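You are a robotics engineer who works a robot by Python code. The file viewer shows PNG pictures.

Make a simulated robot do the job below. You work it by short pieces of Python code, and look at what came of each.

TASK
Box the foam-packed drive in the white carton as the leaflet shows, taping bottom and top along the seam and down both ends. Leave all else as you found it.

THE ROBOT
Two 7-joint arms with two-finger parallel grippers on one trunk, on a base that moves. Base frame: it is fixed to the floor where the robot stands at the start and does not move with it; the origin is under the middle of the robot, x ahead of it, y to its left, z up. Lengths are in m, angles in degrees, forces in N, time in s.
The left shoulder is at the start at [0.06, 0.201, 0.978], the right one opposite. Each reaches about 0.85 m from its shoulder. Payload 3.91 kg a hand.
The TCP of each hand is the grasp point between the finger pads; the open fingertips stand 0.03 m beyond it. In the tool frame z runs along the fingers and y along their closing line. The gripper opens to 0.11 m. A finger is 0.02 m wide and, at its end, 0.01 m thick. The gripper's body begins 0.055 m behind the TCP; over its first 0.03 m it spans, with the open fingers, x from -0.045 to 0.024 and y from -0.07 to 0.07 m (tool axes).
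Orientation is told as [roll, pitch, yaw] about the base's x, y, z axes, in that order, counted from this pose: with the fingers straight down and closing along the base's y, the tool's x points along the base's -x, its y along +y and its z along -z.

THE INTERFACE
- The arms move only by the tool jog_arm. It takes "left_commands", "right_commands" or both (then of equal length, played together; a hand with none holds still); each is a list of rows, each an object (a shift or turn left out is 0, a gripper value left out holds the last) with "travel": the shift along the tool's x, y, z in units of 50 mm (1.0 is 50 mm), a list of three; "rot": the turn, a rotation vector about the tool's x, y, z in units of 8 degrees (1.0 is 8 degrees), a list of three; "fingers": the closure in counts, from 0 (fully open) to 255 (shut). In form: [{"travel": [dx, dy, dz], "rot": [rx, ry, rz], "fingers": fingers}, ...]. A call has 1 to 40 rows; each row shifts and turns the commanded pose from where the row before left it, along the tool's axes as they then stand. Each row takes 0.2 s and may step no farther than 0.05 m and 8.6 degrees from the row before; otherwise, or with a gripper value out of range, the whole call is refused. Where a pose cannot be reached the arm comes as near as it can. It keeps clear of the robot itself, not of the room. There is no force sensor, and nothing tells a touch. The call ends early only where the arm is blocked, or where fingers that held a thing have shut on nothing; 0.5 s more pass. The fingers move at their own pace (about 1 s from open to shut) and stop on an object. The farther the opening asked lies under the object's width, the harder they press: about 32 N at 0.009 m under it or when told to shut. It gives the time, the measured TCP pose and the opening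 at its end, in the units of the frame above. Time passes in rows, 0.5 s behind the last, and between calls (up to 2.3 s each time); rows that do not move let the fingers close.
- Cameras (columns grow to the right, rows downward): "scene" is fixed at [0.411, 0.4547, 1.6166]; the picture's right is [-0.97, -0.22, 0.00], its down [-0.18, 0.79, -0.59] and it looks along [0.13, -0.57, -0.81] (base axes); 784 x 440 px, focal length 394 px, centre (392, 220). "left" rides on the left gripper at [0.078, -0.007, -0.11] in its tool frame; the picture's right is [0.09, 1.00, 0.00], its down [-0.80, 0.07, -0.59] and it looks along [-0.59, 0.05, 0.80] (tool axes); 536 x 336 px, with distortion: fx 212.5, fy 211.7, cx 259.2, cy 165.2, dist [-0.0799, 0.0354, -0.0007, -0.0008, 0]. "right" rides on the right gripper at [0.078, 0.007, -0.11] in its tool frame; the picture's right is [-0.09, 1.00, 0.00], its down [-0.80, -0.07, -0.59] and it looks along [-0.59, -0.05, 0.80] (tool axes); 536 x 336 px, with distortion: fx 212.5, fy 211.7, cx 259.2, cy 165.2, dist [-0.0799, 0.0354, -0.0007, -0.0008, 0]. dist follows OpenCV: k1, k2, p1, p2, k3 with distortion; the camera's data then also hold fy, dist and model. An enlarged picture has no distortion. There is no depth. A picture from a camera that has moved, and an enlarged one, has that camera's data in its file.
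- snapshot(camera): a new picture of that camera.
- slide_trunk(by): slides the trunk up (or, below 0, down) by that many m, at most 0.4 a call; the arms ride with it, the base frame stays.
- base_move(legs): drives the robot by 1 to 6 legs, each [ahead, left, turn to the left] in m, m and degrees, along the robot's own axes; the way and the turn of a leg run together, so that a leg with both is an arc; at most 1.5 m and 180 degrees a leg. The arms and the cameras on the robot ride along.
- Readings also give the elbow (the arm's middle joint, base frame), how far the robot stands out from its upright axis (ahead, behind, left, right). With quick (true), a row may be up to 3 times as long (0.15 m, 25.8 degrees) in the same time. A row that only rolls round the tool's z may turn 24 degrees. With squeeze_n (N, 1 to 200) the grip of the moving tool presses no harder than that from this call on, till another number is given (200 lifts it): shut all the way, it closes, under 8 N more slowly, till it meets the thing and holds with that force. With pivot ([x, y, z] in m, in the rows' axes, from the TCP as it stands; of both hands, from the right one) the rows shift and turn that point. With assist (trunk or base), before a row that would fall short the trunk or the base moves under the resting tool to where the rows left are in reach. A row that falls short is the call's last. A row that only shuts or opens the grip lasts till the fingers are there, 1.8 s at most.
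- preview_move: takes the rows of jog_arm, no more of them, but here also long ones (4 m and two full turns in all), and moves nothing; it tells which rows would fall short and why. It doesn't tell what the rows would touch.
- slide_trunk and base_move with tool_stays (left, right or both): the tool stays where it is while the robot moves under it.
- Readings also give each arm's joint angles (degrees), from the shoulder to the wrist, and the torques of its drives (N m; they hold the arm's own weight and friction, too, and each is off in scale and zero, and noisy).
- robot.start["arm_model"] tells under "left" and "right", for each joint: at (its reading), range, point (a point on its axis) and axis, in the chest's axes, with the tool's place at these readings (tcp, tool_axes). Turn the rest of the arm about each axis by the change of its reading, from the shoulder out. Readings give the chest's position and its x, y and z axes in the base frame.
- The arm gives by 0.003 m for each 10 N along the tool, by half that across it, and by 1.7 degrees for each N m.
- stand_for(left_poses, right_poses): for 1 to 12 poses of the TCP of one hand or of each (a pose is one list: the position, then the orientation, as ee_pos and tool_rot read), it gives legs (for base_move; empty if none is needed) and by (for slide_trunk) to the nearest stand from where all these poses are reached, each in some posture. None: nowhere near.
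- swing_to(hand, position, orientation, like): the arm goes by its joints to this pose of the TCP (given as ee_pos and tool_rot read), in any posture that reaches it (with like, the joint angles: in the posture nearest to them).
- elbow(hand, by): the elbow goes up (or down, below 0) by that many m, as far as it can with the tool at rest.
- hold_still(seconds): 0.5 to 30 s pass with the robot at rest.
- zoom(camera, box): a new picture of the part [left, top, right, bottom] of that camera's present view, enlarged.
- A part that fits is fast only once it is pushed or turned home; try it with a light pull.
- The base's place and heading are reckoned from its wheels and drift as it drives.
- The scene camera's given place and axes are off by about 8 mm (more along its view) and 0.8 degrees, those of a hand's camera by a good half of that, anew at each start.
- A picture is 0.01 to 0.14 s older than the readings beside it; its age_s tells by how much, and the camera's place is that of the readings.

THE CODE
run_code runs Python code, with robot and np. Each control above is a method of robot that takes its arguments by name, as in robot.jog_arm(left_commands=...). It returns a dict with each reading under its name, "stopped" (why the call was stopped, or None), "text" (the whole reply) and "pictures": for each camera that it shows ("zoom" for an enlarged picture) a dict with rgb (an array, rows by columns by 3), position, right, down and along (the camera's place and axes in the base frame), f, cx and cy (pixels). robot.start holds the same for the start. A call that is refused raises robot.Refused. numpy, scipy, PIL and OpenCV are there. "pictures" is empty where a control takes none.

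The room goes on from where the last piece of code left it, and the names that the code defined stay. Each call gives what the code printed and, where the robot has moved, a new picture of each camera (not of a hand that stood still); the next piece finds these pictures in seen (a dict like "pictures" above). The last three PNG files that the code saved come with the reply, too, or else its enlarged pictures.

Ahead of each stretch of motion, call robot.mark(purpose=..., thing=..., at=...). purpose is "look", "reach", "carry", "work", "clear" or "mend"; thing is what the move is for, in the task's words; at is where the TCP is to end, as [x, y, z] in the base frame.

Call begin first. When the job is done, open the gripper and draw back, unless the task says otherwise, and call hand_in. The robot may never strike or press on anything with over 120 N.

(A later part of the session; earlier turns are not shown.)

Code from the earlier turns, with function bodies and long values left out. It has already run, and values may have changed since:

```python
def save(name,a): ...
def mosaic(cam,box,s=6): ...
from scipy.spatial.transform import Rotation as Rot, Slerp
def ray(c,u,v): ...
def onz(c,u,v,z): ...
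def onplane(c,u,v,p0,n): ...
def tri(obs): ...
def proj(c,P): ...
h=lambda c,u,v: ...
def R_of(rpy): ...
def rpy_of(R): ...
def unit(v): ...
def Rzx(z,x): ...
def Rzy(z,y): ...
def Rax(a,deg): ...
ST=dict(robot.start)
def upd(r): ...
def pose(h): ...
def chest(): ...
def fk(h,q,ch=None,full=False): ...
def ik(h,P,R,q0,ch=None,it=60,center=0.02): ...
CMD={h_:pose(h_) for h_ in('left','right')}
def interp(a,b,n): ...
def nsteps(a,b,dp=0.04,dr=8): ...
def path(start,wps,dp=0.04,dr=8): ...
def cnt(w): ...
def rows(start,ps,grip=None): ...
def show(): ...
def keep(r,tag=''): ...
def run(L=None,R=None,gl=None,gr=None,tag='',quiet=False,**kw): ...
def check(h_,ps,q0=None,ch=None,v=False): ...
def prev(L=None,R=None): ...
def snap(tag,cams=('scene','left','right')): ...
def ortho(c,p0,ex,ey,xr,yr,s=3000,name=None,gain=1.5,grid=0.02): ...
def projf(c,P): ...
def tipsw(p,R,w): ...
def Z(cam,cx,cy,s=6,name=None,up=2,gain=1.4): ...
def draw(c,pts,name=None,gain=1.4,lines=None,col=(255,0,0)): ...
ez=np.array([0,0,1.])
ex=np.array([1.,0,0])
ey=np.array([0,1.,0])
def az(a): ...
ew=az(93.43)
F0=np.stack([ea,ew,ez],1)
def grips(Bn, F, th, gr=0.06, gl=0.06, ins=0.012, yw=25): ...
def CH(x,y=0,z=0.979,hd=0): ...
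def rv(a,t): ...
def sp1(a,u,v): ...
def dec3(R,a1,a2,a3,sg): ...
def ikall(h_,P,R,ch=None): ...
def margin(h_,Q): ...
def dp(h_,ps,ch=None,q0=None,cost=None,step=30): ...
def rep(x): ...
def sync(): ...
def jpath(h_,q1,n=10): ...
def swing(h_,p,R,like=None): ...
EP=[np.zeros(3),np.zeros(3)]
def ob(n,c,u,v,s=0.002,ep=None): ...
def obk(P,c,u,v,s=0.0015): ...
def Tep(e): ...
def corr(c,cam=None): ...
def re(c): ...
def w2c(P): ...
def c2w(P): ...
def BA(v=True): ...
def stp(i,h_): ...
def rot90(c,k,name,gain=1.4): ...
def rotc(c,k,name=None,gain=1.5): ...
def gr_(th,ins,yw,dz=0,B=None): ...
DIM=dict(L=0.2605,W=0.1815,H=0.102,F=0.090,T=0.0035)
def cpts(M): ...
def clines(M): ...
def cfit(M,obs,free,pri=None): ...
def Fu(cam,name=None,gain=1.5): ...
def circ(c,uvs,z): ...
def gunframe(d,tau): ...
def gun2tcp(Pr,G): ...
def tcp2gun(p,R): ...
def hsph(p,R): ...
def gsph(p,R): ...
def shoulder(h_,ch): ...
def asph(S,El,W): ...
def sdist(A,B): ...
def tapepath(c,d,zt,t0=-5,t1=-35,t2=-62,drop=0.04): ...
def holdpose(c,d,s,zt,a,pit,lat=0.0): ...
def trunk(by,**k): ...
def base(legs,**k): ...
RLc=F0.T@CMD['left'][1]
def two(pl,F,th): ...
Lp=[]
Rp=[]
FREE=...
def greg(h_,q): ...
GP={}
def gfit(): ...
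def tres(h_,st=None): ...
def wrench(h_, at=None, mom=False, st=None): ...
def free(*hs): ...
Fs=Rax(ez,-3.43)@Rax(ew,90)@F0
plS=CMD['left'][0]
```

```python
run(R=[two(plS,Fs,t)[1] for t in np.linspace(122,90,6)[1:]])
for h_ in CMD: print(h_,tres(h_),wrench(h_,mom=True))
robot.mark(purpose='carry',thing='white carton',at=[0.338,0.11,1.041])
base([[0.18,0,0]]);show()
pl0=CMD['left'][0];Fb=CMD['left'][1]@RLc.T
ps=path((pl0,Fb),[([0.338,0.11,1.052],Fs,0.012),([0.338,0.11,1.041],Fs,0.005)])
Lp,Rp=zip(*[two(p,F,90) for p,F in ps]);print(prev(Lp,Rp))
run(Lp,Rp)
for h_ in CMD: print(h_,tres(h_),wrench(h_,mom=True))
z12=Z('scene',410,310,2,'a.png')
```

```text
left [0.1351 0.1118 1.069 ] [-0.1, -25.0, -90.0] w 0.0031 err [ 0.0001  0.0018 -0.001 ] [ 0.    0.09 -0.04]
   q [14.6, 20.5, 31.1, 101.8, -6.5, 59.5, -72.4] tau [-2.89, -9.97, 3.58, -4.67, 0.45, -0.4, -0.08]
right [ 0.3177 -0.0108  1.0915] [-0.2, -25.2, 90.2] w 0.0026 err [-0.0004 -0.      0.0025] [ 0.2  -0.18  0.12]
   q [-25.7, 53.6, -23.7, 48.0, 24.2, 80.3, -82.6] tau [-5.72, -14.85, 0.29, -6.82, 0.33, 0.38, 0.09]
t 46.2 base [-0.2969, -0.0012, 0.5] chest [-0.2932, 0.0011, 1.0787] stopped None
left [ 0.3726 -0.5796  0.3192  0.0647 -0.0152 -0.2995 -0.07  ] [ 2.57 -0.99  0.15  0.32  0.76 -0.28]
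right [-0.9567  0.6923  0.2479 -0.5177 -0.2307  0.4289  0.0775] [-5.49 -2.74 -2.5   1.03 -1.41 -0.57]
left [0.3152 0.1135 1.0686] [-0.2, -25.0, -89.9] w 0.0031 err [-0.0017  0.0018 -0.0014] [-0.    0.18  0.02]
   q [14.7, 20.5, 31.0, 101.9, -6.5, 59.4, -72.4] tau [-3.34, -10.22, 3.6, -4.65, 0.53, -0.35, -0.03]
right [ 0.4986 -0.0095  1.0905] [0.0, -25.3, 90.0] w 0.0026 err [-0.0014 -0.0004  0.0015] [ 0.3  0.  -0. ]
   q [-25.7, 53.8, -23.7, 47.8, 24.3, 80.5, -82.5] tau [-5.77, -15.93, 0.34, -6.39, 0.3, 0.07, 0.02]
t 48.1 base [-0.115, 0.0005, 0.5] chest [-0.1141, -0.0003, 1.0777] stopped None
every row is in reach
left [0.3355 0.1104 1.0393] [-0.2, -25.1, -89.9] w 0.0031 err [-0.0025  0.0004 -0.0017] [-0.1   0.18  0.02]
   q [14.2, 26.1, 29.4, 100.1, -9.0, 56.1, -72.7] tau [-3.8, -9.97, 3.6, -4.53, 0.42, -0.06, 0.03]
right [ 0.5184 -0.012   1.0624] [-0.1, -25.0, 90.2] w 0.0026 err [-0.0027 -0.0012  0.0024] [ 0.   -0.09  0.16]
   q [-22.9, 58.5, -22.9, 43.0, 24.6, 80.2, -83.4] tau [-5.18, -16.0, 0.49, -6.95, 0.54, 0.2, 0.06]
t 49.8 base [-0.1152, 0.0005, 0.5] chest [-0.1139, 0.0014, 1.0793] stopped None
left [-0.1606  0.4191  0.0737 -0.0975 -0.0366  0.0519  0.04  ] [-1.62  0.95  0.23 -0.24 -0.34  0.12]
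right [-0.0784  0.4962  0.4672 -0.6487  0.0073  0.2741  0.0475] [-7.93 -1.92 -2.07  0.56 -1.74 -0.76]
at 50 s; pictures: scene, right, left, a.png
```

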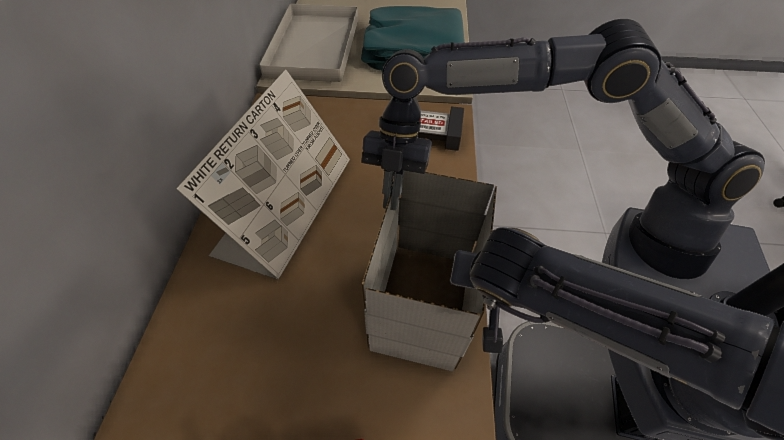

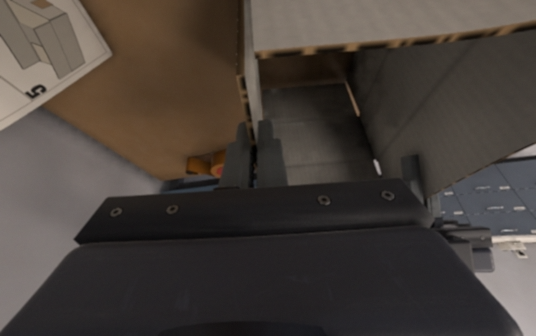

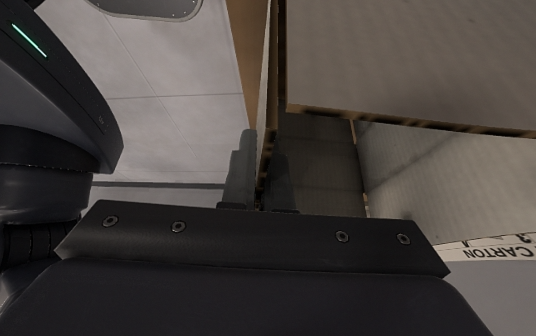

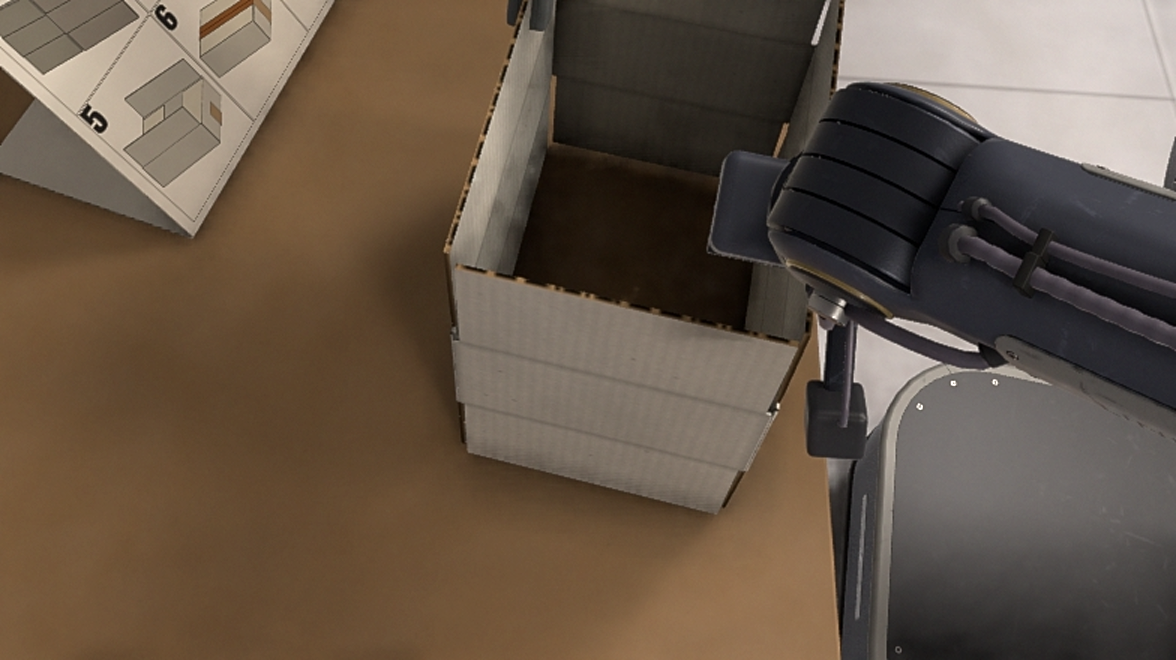

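```python
robot.mark(purpose='clear',thing='white carton',at=list(map(float,CMD['right'][0])))
run(R=[CMD['right']],gr={0:0.024})
z12=Z('scene',425,270,2,'a.png')
```

```text
left [0.3358 0.1103 1.0392] [-0.2, -25.1, -89.9] w 0.0031 err [-0.0022  0.0003 -0.0018] [-0.1   0.18  0.02]
   q [14.1, 26.1, 29.4, 100.1, -9.0, 56.2, -72.6] tau [-3.98, -10.64, 3.82, -4.18, 0.47, -0.06, -0.07]
right [ 0.5187 -0.0105  1.0622] [-0.1, -25.0, 90.2] w 0.0239 err [-0.0024  0.0003  0.0022] [ 0.   -0.09  0.16]
   q [-22.8, 58.7, -22.8, 42.9, 24.6, 80.1, -83.4] tau [-5.15, -16.27, 0.15, -6.35, 0.32, -0.08, 0.05]
t 50.5 base [-0.1152, 0.0005, 0.5] chest [-0.1138, 0.0014, 1.0793] stopped None
at 51 s; pictures: scene, right, a.png
```

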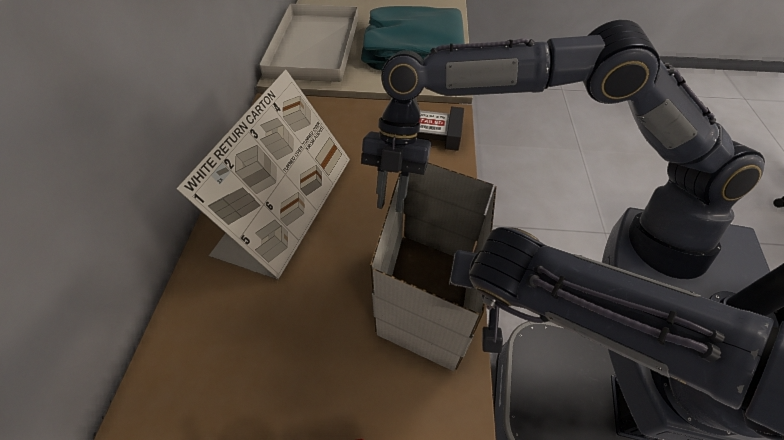

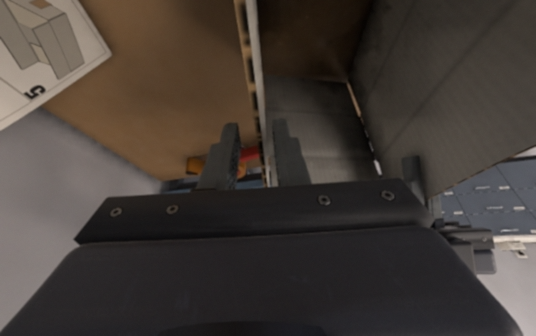

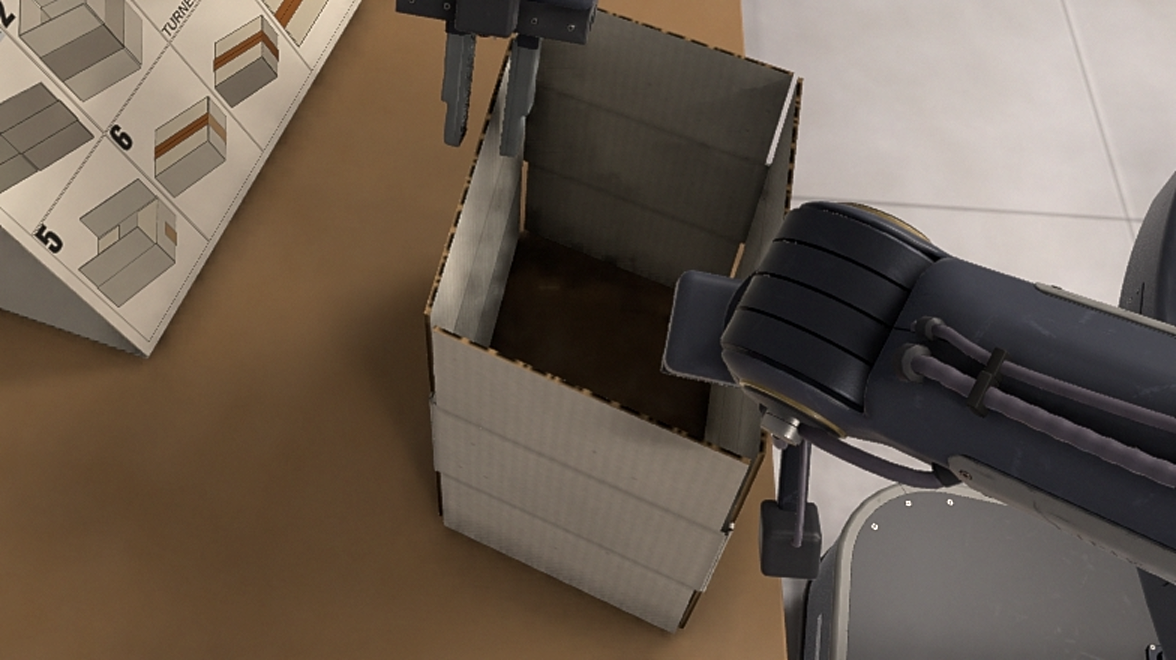

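```python
DIM.update(L=0.259,W=0.182,H=0.103,F=0.090)
Fs0=np.stack([-ez,ey,ex],1)
M=dict(F0=Fs0,rx=0,ry=0,rz=0,x=0.43,y=0.04,z=0.92,th=80)
o=[('DAnDt',z12,424,313),('CDnDt',z12,433,330),('CDnCt',z12,748,464),('CDfDt',z12,444,524),('CDfCt',z12,677,632),('BCnBt',z12,804,78),('ABnBt',z12,795,72),('CDnDh',z12,436,402),('CDfDh',z12,440,471),('ABfAi',z12,524,229)]
M=cfit(M,o,['x','y','z','rx','ry','rz','th'])
P,Fm,V=cpts(M);print(P['DAnAt'],P['BCnCt'],pose('right')[0],pose('left')[0])
```

```text
{'x': 0.4275, 'y': 0.0355, 'z': 0.9241, 'rx': -0.0001, 'ry': 0.0059, 'rz': -0.0031, 'th': 77.8}
[0.4 2.5 1.2 1.7 0.4 0.4 1.2 1.3 0.5 0.9]
[[-0.0059 -0.0001 -1.    ]
 [ 0.0031  1.     -0.0001]
 [ 1.     -0.0031 -0.0059]]
[ 0.5186 -0.1105  1.0651] [0.3381 0.1815 1.0661] [ 0.5187 -0.0105  1.0622] [0.3358 0.1103 1.0392]
at 51 s; pictures: none, as the robot has not moved
```

```python
pr,Rr=CMD['right'];pn=np.array([0.5170,-0.070,pr[2]-0.004])
robot.mark(purpose='work',thing='white carton',at=[0.521,-0.032,float(pn[2])])
plS=CMD['left'][0];rel0=Fs.T@(pn-plS);th0=77.8
Rp=interp(CMD['right'],(pn,Rr),3)+[(pn,Rr)]*2
n=len(Rp)
Rp+=[two(plS,Fs,t)[1] for t in np.linspace(th0,140,9)[1:]]
print(prev(R=Rp),sdist(hsph(*Rp[-1]),hsph(*CMD['left'])))
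if 'every' in prev(R=Rp): run(R=Rp,gr={n-1:0})
```

```text
every row is in reach 0.009493257168633917
left [0.3327 0.1145 1.0393] [-1.6, -25.5, -88.3] w 0.0032 err [-0.0053  0.0045 -0.0017] [-0.52  1.44  1.02]
   q [14.6, 26.0, 29.3, 100.2, -8.4, 56.9, -72.2] tau [-6.65, -10.06, 6.48, -7.41, 0.77, -2.33, -0.7]
right [0.4579 0.1027 1.0572] [-1.6, -24.6, 91.5] w 0.0028 err [ 0.0018 -0.0052  0.0012] [-0.38 -1.46  0.83]
   q [-36.6, 56.5, -21.8, 55.7, 23.6, 68.0, -74.8] tau [-9.64, -13.17, 4.2, -5.12, 1.87, 2.33, 0.56]
t 54.3 base [-0.1152, 0.0005, 0.5] chest [-0.1141, 0.0017, 1.0793] stopped None
at 54 s; pictures: scene, right, left
```

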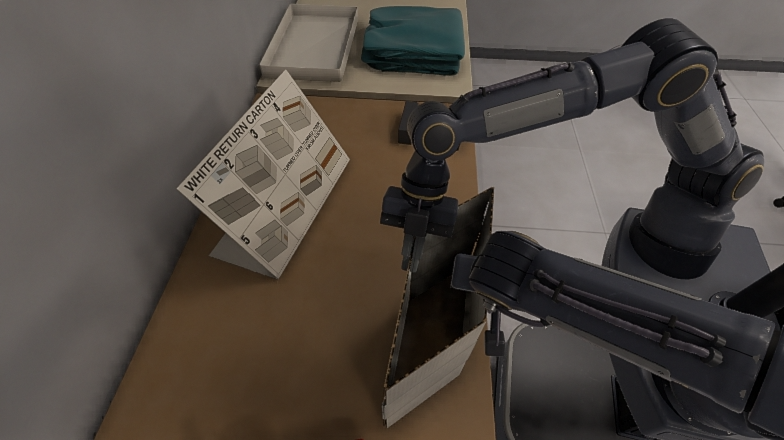

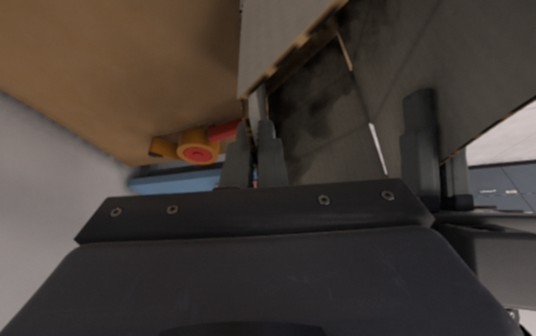

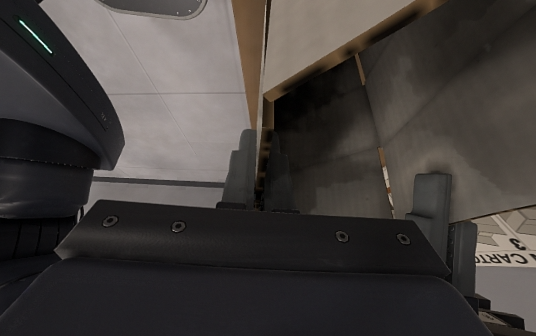

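```python
Z('scene',440,260,3,'a.png',gain=1.8)
for h_ in CMD: print(h_,wrench(h_,mom=True))
Rp=[two(plS,Fs,t)[1] for t in np.linspace(140,90,7)[1:]]
run(R=Rp+[Rp[-1]]*2,gr={7:0.024})
z12=Z('scene',425,270,2,'b.png')
```

```text
left [-9.01  8.06 -0.12 -0.    0.42  0.56]
right [  2.71 -10.21  -2.47   1.29  -1.96  -0.27]
left [0.3357 0.1116 1.0399] [-0.2, -25.2, -89.6] w 0.0029 err [-0.0023  0.0016 -0.0011] [-0.2   0.18  0.32]
   q [14.1, 26.1, 29.4, 100.0, -9.0, 56.2, -72.6] tau [-4.48, -11.2, 3.37, -4.17, 0.4, -0.12, -0.01]
right [ 0.5197 -0.033   1.0563] [0.1, -25.0, 90.2] w 0.0236 err [-0.0014 -0.0015  0.0003] [-0.    0.09  0.24]
   q [-20.8, 57.6, -22.1, 44.6, 23.8, 79.8, -85.5] tau [-5.52, -16.39, 0.21, -6.17, 0.34, -0.09, 0.05]
t 56.5 base [-0.1152, 0.0005, 0.5] chest [-0.1138, 0.0014, 1.0789] stopped None
at 57 s; pictures: scene, right, left, a.png, b.png
```

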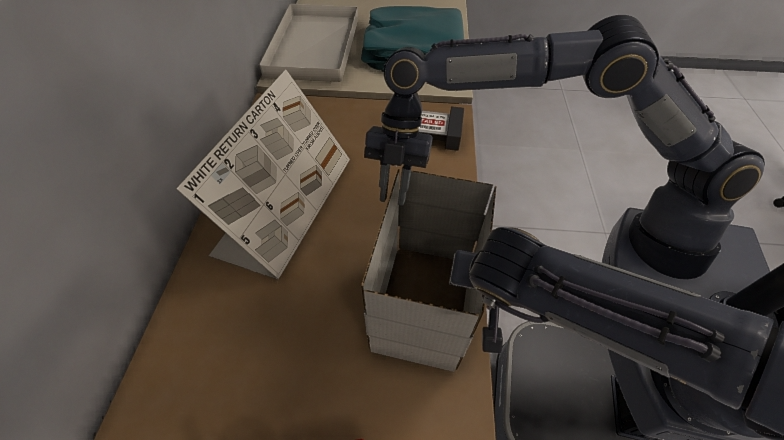

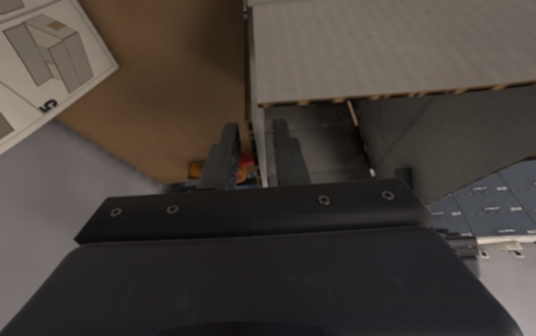

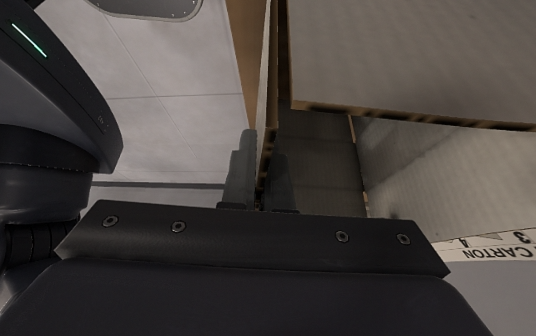

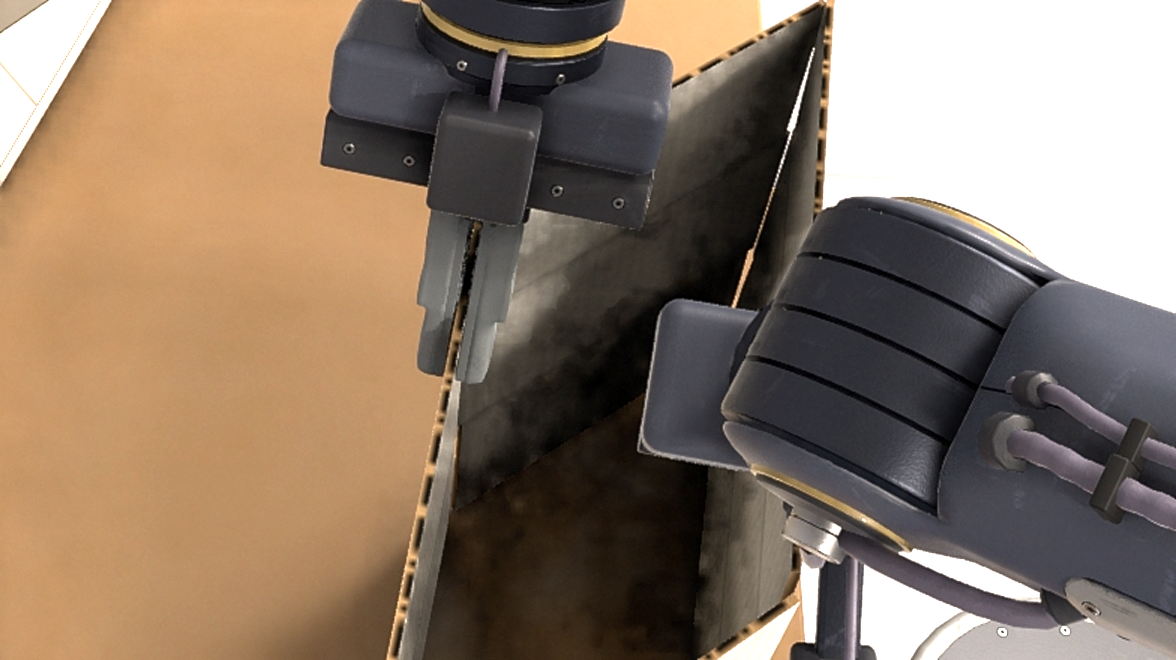

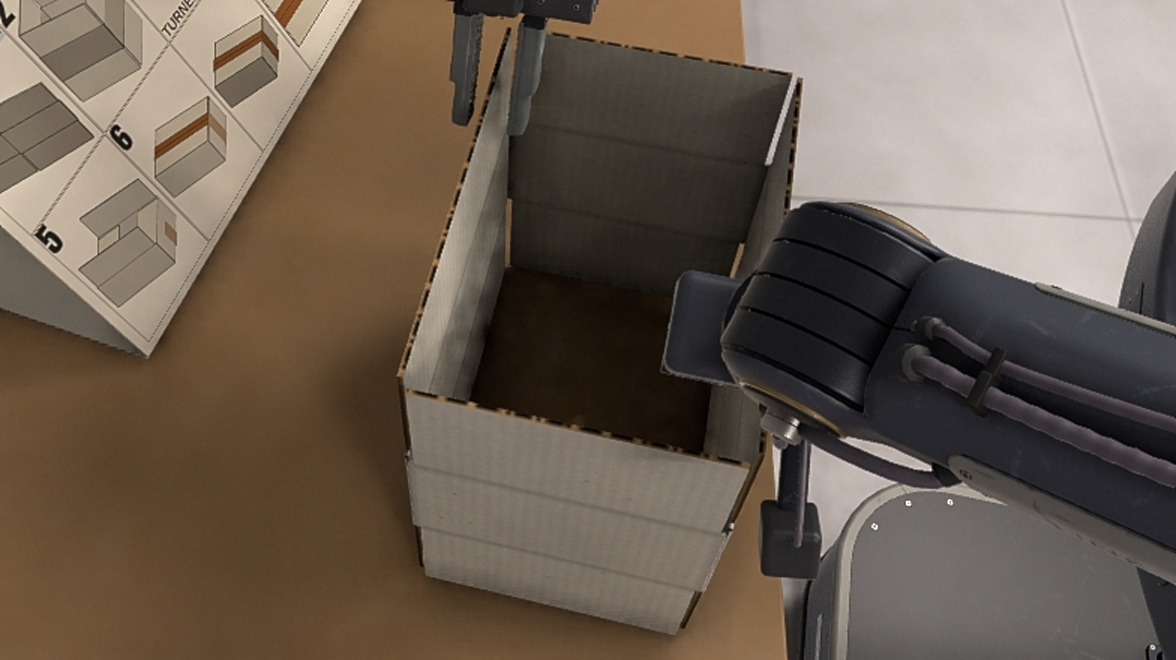

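```python
free('right')
o=[('DAnDt',z12,397,376),('CDnDt',z12,407,393),('CDnCt',z12,748,467),('CDfDt',z12,426,575),('CDfCt',z12,677,634),('BCnBt',z12,804,78),('ABnBt',z12,795,73),('CDnDh',z12,412,463),('CDfDh',z12,419,526),('ABfAi',z12,512,267),('DAnAt',z12,506,29)]
M=cfit(M,o,['x','y','z','rx','ry','rz','th'])
P,Fm,V=cpts(M);print(V)
cx=0.428;yL=(V['C'][1]+V['D'][1])/2;yR=(V['A'][1]+V['B'][1])/2;zh=0.970
def foldpose(hinge,inw,be,R,rho=0.074,gap=0.0):
    b=np.radians(be);fd=np.cos(b)*ez+np.sin(b)*inw;out=np.sin(b)*ez-np.cos(b)*inw
    cs=[R@[sx*0.01,0,0.03] for sx in(-1,1)];k=int(np.argmin([c_@out for c_ in cs]))
    return hinge+(rho-0.02*k)*fd+(0.002+gap)*out-cs[k],R
RL=CMD['left'][1];RR=CMD['right'][1]
hL=np.array([cx,yL,zh]);hR=np.array([cx,yR,zh])
def smooth(start,pts,R1,n):
    # Bezier through control points, orientation slerped
    C=np.array([start[0]]+[np.array(p,float) for p in pts]);s=Slerp([0,1],Rot.from_matrix([start[1],R1]));out=[]
    for t in np.linspace(0,1,n+1)[1:]:
        c_=C.copy()
        while len(c_)>1:c_=c_[:-1]*(1-t)+c_[1:]*t
        out.append((c_[0],s(t).as_matrix()))
    return out
sL=foldpose(hL,-ey,0,RL,gap=0.012);sR=foldpose(hR,ey,0,RR,gap=0.012);print(sL[0],sR[0])
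pl,pr=CMD['left'][0],CMD['right'][0]
Lp=[CMD['left']]+path(CMD['left'],[([pl[0],pl[1]+0.015,1.105],RL),([pl[0]+0.015,pl[1]+0.035,1.118],RL),([sL[0][0]-0.005,sL[0][1]-0.008,1.112],RL),([sL[0][0],sL[0][1],1.10],RL),sL],dp=0.035)
Rp=[CMD['right']]*3+path(CMD['right'],[([pr[0],pr[1]-0.005,1.108],RR),([pr[0]-0.015,pr[1]-0.02,1.118],RR),([sR[0][0]+0.005,sR[0][1]+0.008,1.112],RR),([sR[0][0],sR[0][1],1.10],RR),sR],dp=0.035)
robot.mark(purpose='reach',thing='short bottom flaps of the carton',at=list(map(float,sL[0])))
run(L=[CMD['left']],gl={0:0.024},quiet=True)
run(Lp[1:],Rp[1:],gl={3:0},gr={4:0})
z12=Z('scene',410,270,2,'a.png')
```

```text
{'x': 0.4292, 'y': 0.0548, 'z': 0.923, 'rx': 0.0002, 'ry': 0.0093, 'rz': -0.0051, 'th': 90.3}
[1.3 2.8 1.1 1.  1.3 0.2 1.3 0.4 0.6 1.5 1.1]
[[-0.0093  0.0002 -1.    ]
 [ 0.0051  1.      0.0001]
 [ 0.9999 -0.0051 -0.0093]]
{'B': array([ 0.3375, -0.0746,  0.9239]), 'C': array([0.3388, 0.1844, 0.9239]), 'A': array([ 0.5195, -0.0747,  0.9222]), 'D': array([0.5208, 0.1843, 0.9222])}
[0.428  0.2201 1.067 ] [ 0.428  -0.1104  1.067 ]
left [0.4261 0.2208 1.0663] [-0.2, -25.3, -89.7] w 0.0 err [-0.0019  0.0007 -0.0007] [-0.3   0.18  0.22]
   q [20.5, 34.8, 26.7, 73.1, -10.1, 75.2, -85.5] tau [-4.63, -14.11, 3.89, -4.28, 0.61, -0.1, -0.01]
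right [ 0.4255 -0.112   1.0674] [-0.1, -25.2, 90.2] w 0.0 err [-0.0025 -0.0016  0.0004] [ 0.2  -0.09  0.16]
   q [-22.7, 36.3, -25.1, 76.9, 20.9, 70.3, -95.1] tau [-4.49, -11.9, 0.48, -5.8, 0.26, 0.04, 0.09]
t 59.8 base [-0.1152, 0.0005, 0.5] chest [-0.1131, 0.0003, 1.0768] stopped None
at 60 s; pictures: scene, right, left, a.png
```

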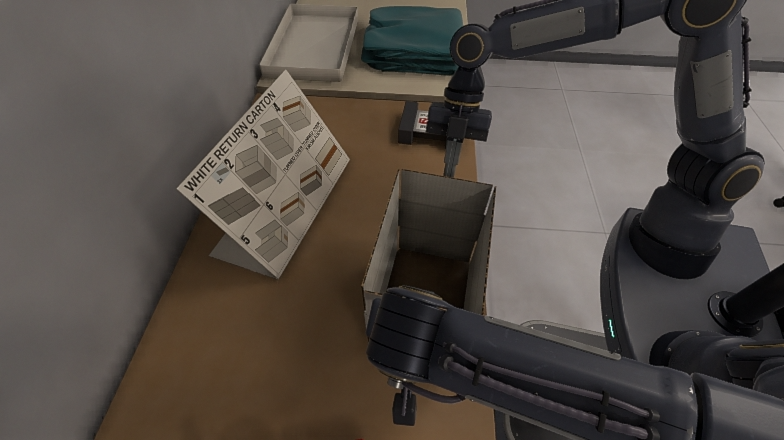

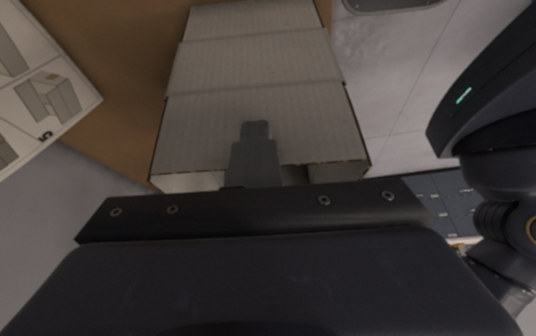

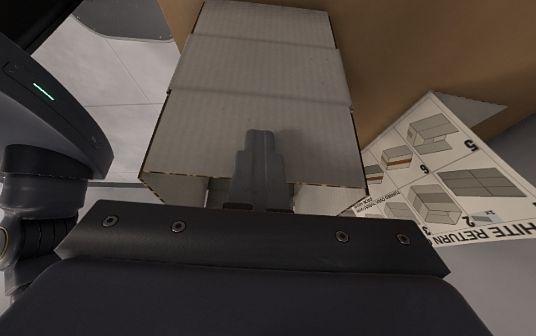

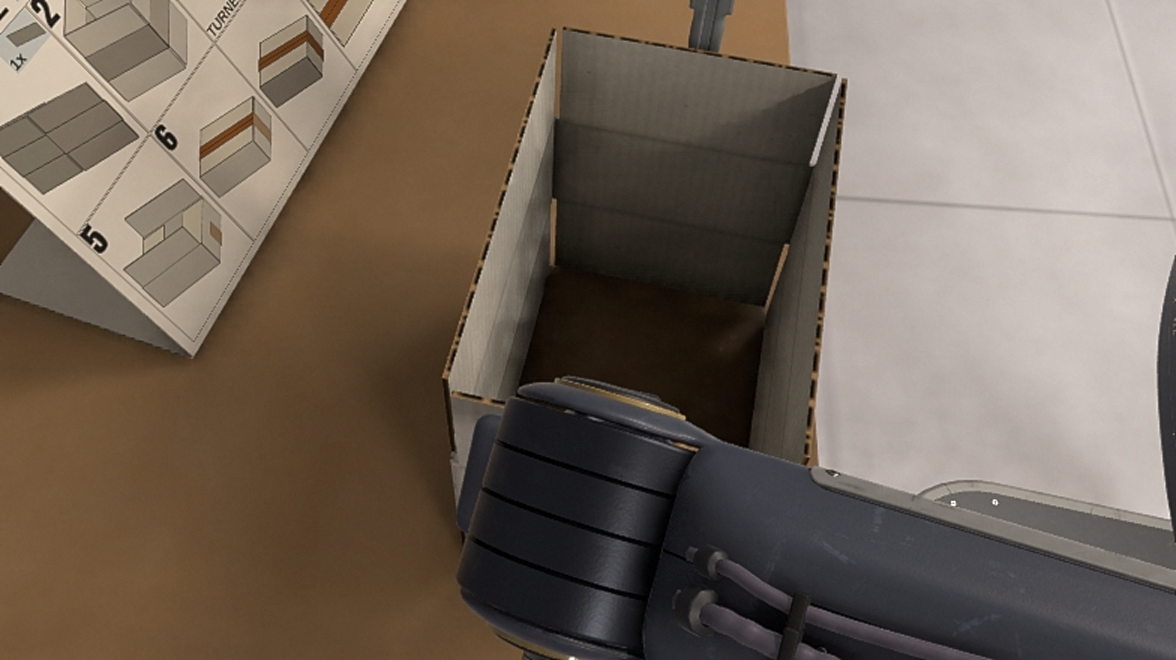

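```python
free('left','right')
zL=Z('left',255,105,1.6,'a.png');zR=Z('right',260,105,1.6,'b.png')
zS=Z('scene',450,185,6,'c.png');EP.append(EP[-1].copy())
```

```text
at 60 s; pictures: a.png, b.png, c.png
```

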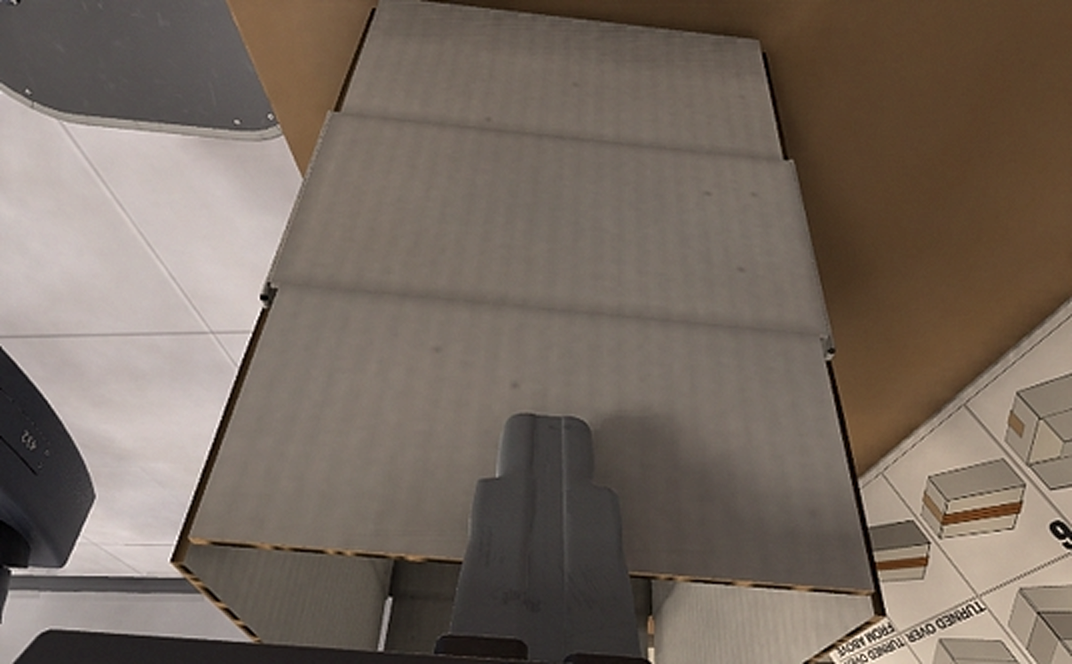

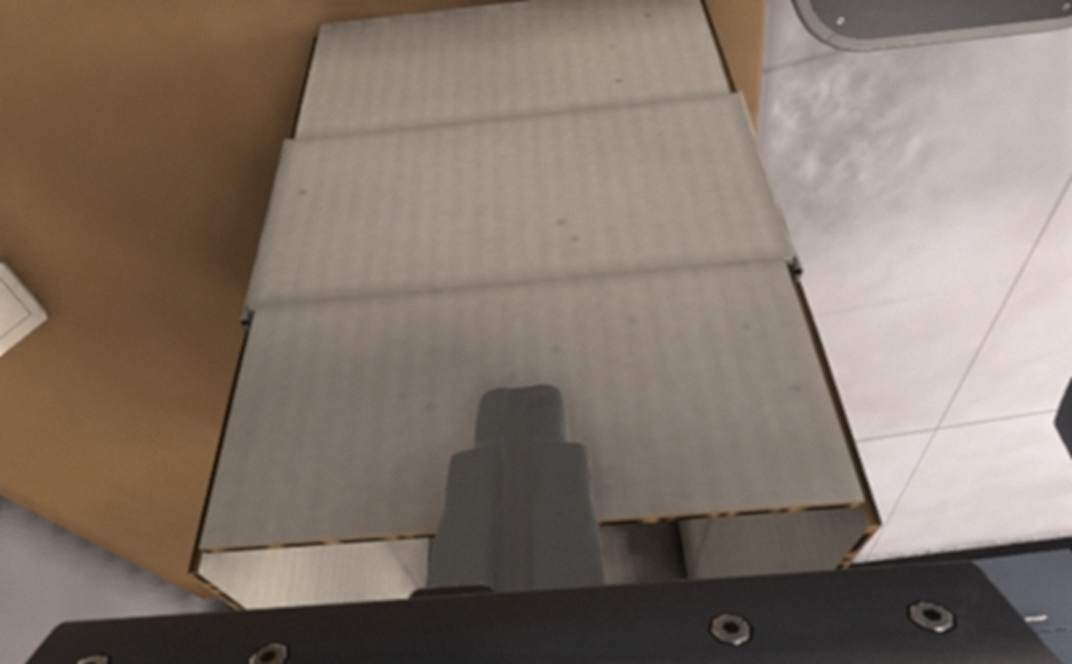

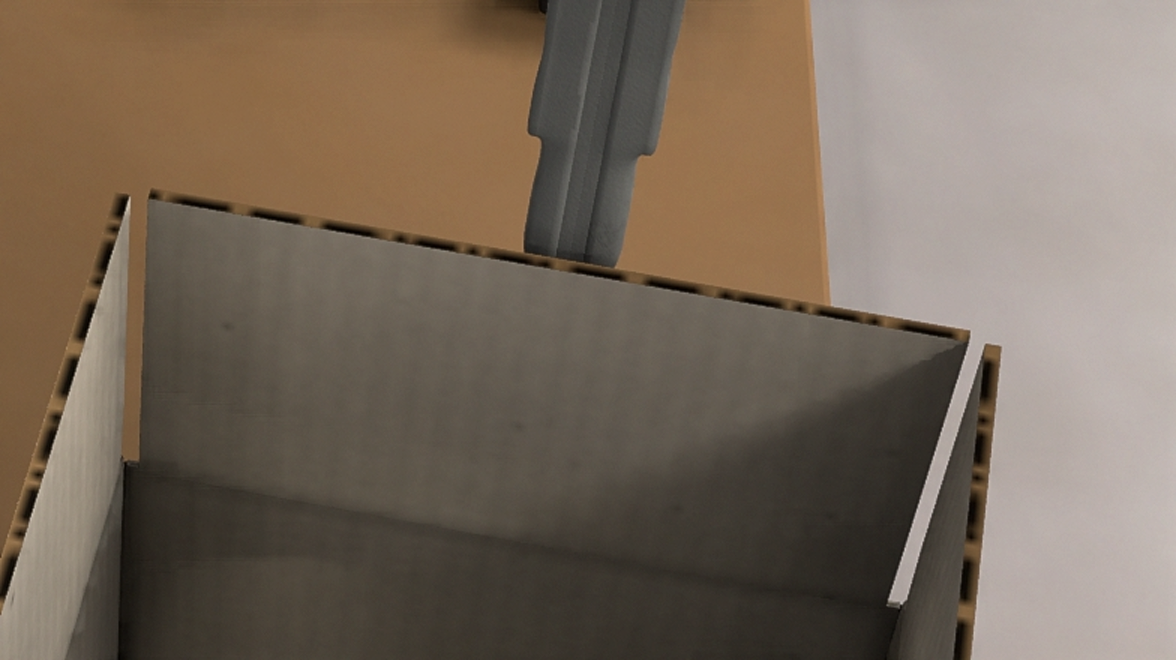

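```python
ob('u1',zR,201,549);ob('u1',zS,150,189);ob('u2',zR,865,502);ob('u2',zS,970,331);ob('u3',zR,190,571);ob('u3',zS,116,193);ob('u4',zR,881,522);ob('u4',zS,1001,346)
ob('u5',zL,888,616);ob('u5',z12,442,376);ob('u6',zL,873,591);ob('u6',z12,451,398);ob('lfc',zR,47,315)
PT=BA();print({k:PT[k] for k in('u1','u2','u3','u4','u5','u6','lfc','pc')})
zL,zR,zS,z12=map(re,(zL,zR,zS,z12))
o=[('ABnAt',zR,201,549),('ABnBt',zR,865,502),('DAnAt',zR,190,571),('BCnBt',zR,881,522),('ABnAh',zR,255,310),('ABnBh',zR,787,261),('ABfAh',zR,297,139),('ABfBh',zR,729,93),('ABfAt',zR,321,25),
('ABnAt',zS,150,189),('ABnBt',zS,970,331),('DAnAt',zS,116,193),('BCnBt',zS,1001,346),('DAnDt',z12,442,376),('CDnDt',z12,451,398),
('DAnDt',zL,888,616),('CDnDt',zL,873,591),('CDnCt',zL,189,537),('BCnCt',zL,170,561),('CDnCh',zL,279,287),('CDnDh',zL,821,336),('CDfCh',zL,341,112),('CDfDh',zL,783,160),('CDfDt',zL,760,40)]
M=cfit(M,o,['x','y','z','rx','ry','rz','th','L','W','H','F','DAn','BCn'],dict(L=.003,W=.003,H=.003,F=.003))
P,Fm,V=cpts(M);print(V,P['ABnAh'],P['CDnCh'],P['BCfCt'],P['DAfAt'])
```

```text
scene [-0.0002 -0.0035  0.0186] [ 0.9226  0.0399 -0.5462]
left [ 0.0004 -0.0055  0.0072] [ 0.0925 -0.4298 -0.2792]
right [0.0017 0.0052 0.0012] [0.0754 0.1869 0.03  ]
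[ 0.0019 -0.0034 -0.0017]
[('rightmp', 'r', 1.4), ('rf', 's', 1.3)]
{'u1': array([ 0.514 , -0.0765,  1.0596]), 'u2': array([ 0.34  , -0.0774,  1.0597]), 'u3': array([ 0.5199, -0.0703,  1.0629]), 'u4': array([ 0.3344, -0.0714,  1.0627]), 'u5': array([0.5203, 0.1808, 1.0601]), 'u6': array([0.5123, 0.1897, 1.0572]), 'lfc': array([0.7682, 0.0758, 0.7832]), 'pc': array([0.5667, 0.4419, 0.7812])}
{'x': 0.427, 'y': 0.0552, 'z': 0.9205, 'rx': -0.0072, 'ry': -0.0024, 'rz': 0.0019, 'th': 90.2, 'L': 0.2609, 'W': 0.1801, 'H': 0.1033, 'F': 0.0898, 'DAn': -0.7, 'BCn': -0.3}
[0.7 0.4 0.1 0.3 0.8 0.9 0.5 0.6 0.3 0.7 0.9 0.5 0.5 2.8 1.4 0.8 1.1 1.2 0.6 0.4 0.5 0.4 0.1 1.6]
[[ 0.0024 -0.0072 -1.    ]
 [-0.0019  1.     -0.0072]
 [ 1.      0.0019  0.0024]]
{'B': array([ 0.3372, -0.0758,  0.9212]), 'C': array([0.3367, 0.185 , 0.9193]), 'A': array([ 0.5173, -0.0747,  0.9216]), 'D': array([0.5168, 0.1861, 0.9198])} [ 0.5141 -0.0761  0.9698] [0.3396 0.1872 0.9675] [0.3353 0.181  0.7779] [ 0.5193 -0.0727  0.7802]
at 60 s; pictures: none, as the robot has not moved
```

```python
DIM.update(L=0.2605,W=0.1805)
hL=np.array([0.429,0.1855,0.9685]);hR=np.array([0.429,-0.0752,0.9685])
bs=np.linspace(0,132,13)
Lp=[foldpose(hL,-ey,b,RL) for b in bs];Rp=[foldpose(hR,ey,b,RR) for b in bs]
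print(prev(Lp,Rp),min(sdist(hsph(*a),hsph(*b)) for a,b in zip(Lp,Rp)))
robot.mark(purpose='work',thing='short bottom flaps of the carton',at=list(map(float,Lp[-1][0])))
run(Lp,Rp)
for h_ in CMD: print(h_,tres(h_),wrench(h_))
z12=Z('scene',410,270,2,'a.png')
```

```text
every row is in reach 0.11168396339764271
left [0.4252 0.1468 0.9648] [-0.2, -25.4, -89.7] w 0.0 err [-0.0038 -0.0008 -0.0005] [-0.4   0.18  0.21]
   q [15.8, 43.7, 24.6, 82.7, -13.6, 56.9, -80.1] tau [-2.96, -13.19, 2.57, -4.04, -0.12, 0.14, -0.01]
right [ 0.4254 -0.0365  0.9667] [-0.1, -25.3, 90.4] w 0.0 err [-0.0036  0.0008  0.0014] [ 0.3  -0.09  0.36]
   q [-24.2, 47.3, -20.9, 82.2, 25.4, 54.1, -95.4] tau [-3.23, -12.12, -0.39, -4.58, -0.12, -0.13, 0.04]
t 62.9 base [-0.1152, 0.0004, 0.5] chest [-0.1133, 0.0003, 1.0773] stopped None
left [ 1.9534  0.8541 -1.486  -0.2058 -0.6675  0.2137 -0.    ] [ 0.25 -3.27  2.26]
right [ 1.301   1.4649 -0.8823  0.5413 -0.5689 -0.1161  0.0083] [-0.32  1.95  3.24]
at 63 s; pictures: scene, right, left, a.png
```

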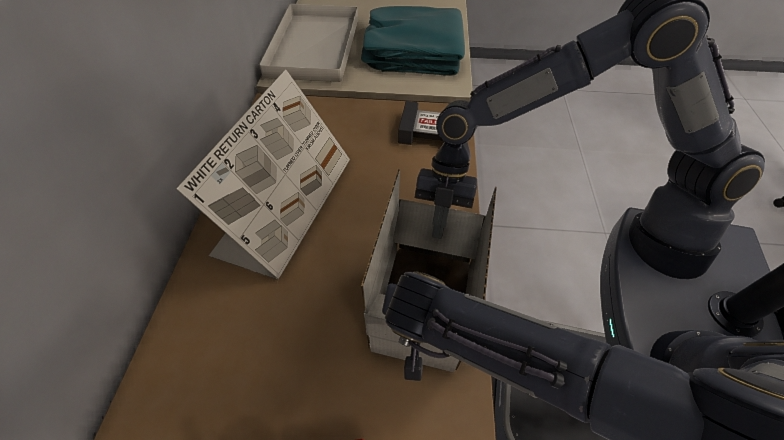

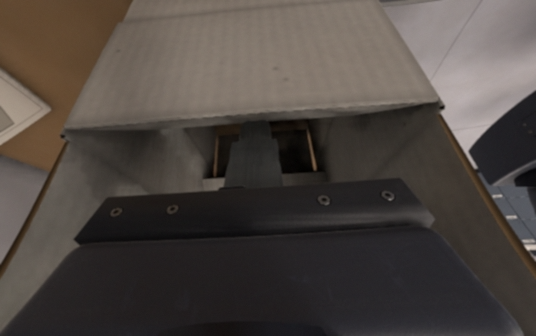

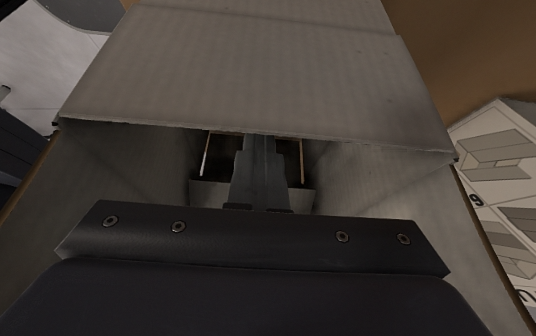

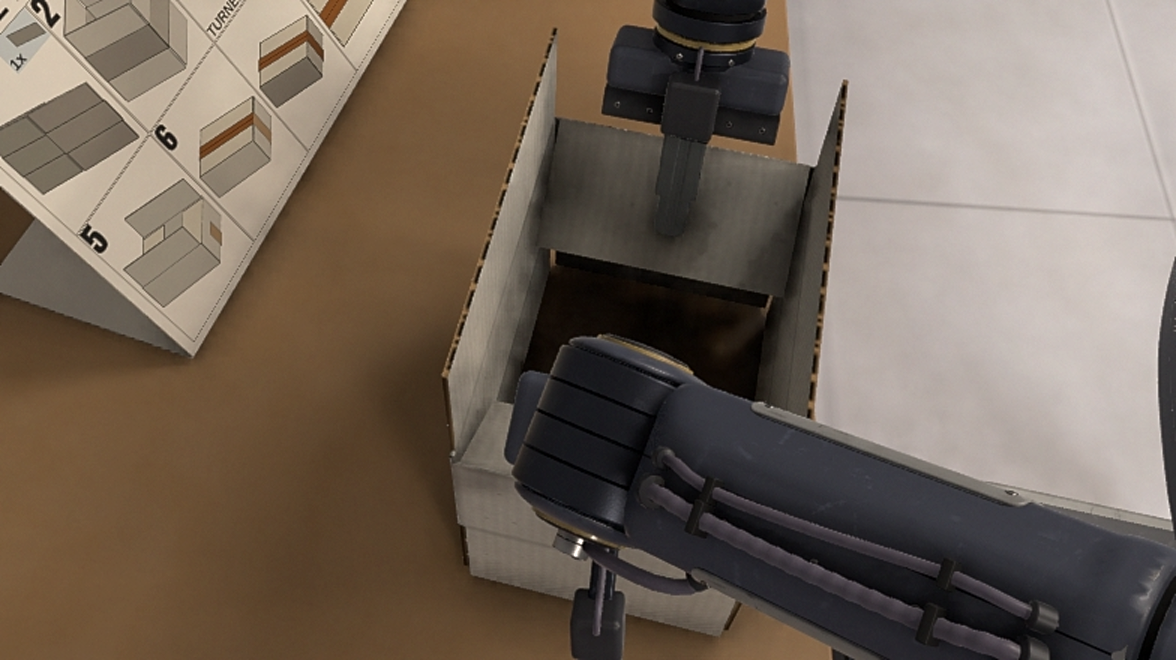

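```python
bs=[137,142,142,135,120,105,90,75]
Lp=[foldpose(hL,-ey,b,RL) for b in bs];Rp=[foldpose(hR,ey,b,RR) for b in bs]
Lp+=path(Lp[-1],[(Lp[-1][0]+[-0.01,-0.01,0.06],None)]);Rp+=path(Rp[-1],[(Rp[-1][0]+[0.01,0.01,0.06],None)])
robot.mark(purpose='work',thing='short bottom flaps of the carton',at=list(map(float,Lp[-1][0])))
run(Lp,Rp)
z12=Z('scene',425,240,3,'a.png');zL=Z('left',255,105,1.6,'b.png');zR=Z('right',260,105,1.6,'c.png')
```

```text
left [0.4143 0.1293 1.0742] [-0.1, -25.1, -89.8] w 0.0 err [-0.0047  0.0018 -0.0016] [-0.1   0.09  0.16]
   q [10.7, 34.6, 27.1, 78.4, -10.8, 69.4, -74.4] tau [-4.83, -13.31, 3.91, -5.06, 0.64, -0.05, 0.02]
right [ 0.4372 -0.0173  1.0787] [0.0, -24.9, 90.1] w 0.0 err [-0.0018 -0.0001  0.0029] [-0.1 -0.   0.1]
   q [-30.3, 42.9, -23.6, 69.9, 22.0, 69.7, -84.7] tau [-4.39, -12.39, 0.64, -6.3, 0.37, -0.06, 0.06]
t 65.3 base [-0.1152, 0.0005, 0.5] chest [-0.1138, 0.0017, 1.0776] stopped None
at 65 s; pictures: scene, right, left, a.png, b.png, c.png
```

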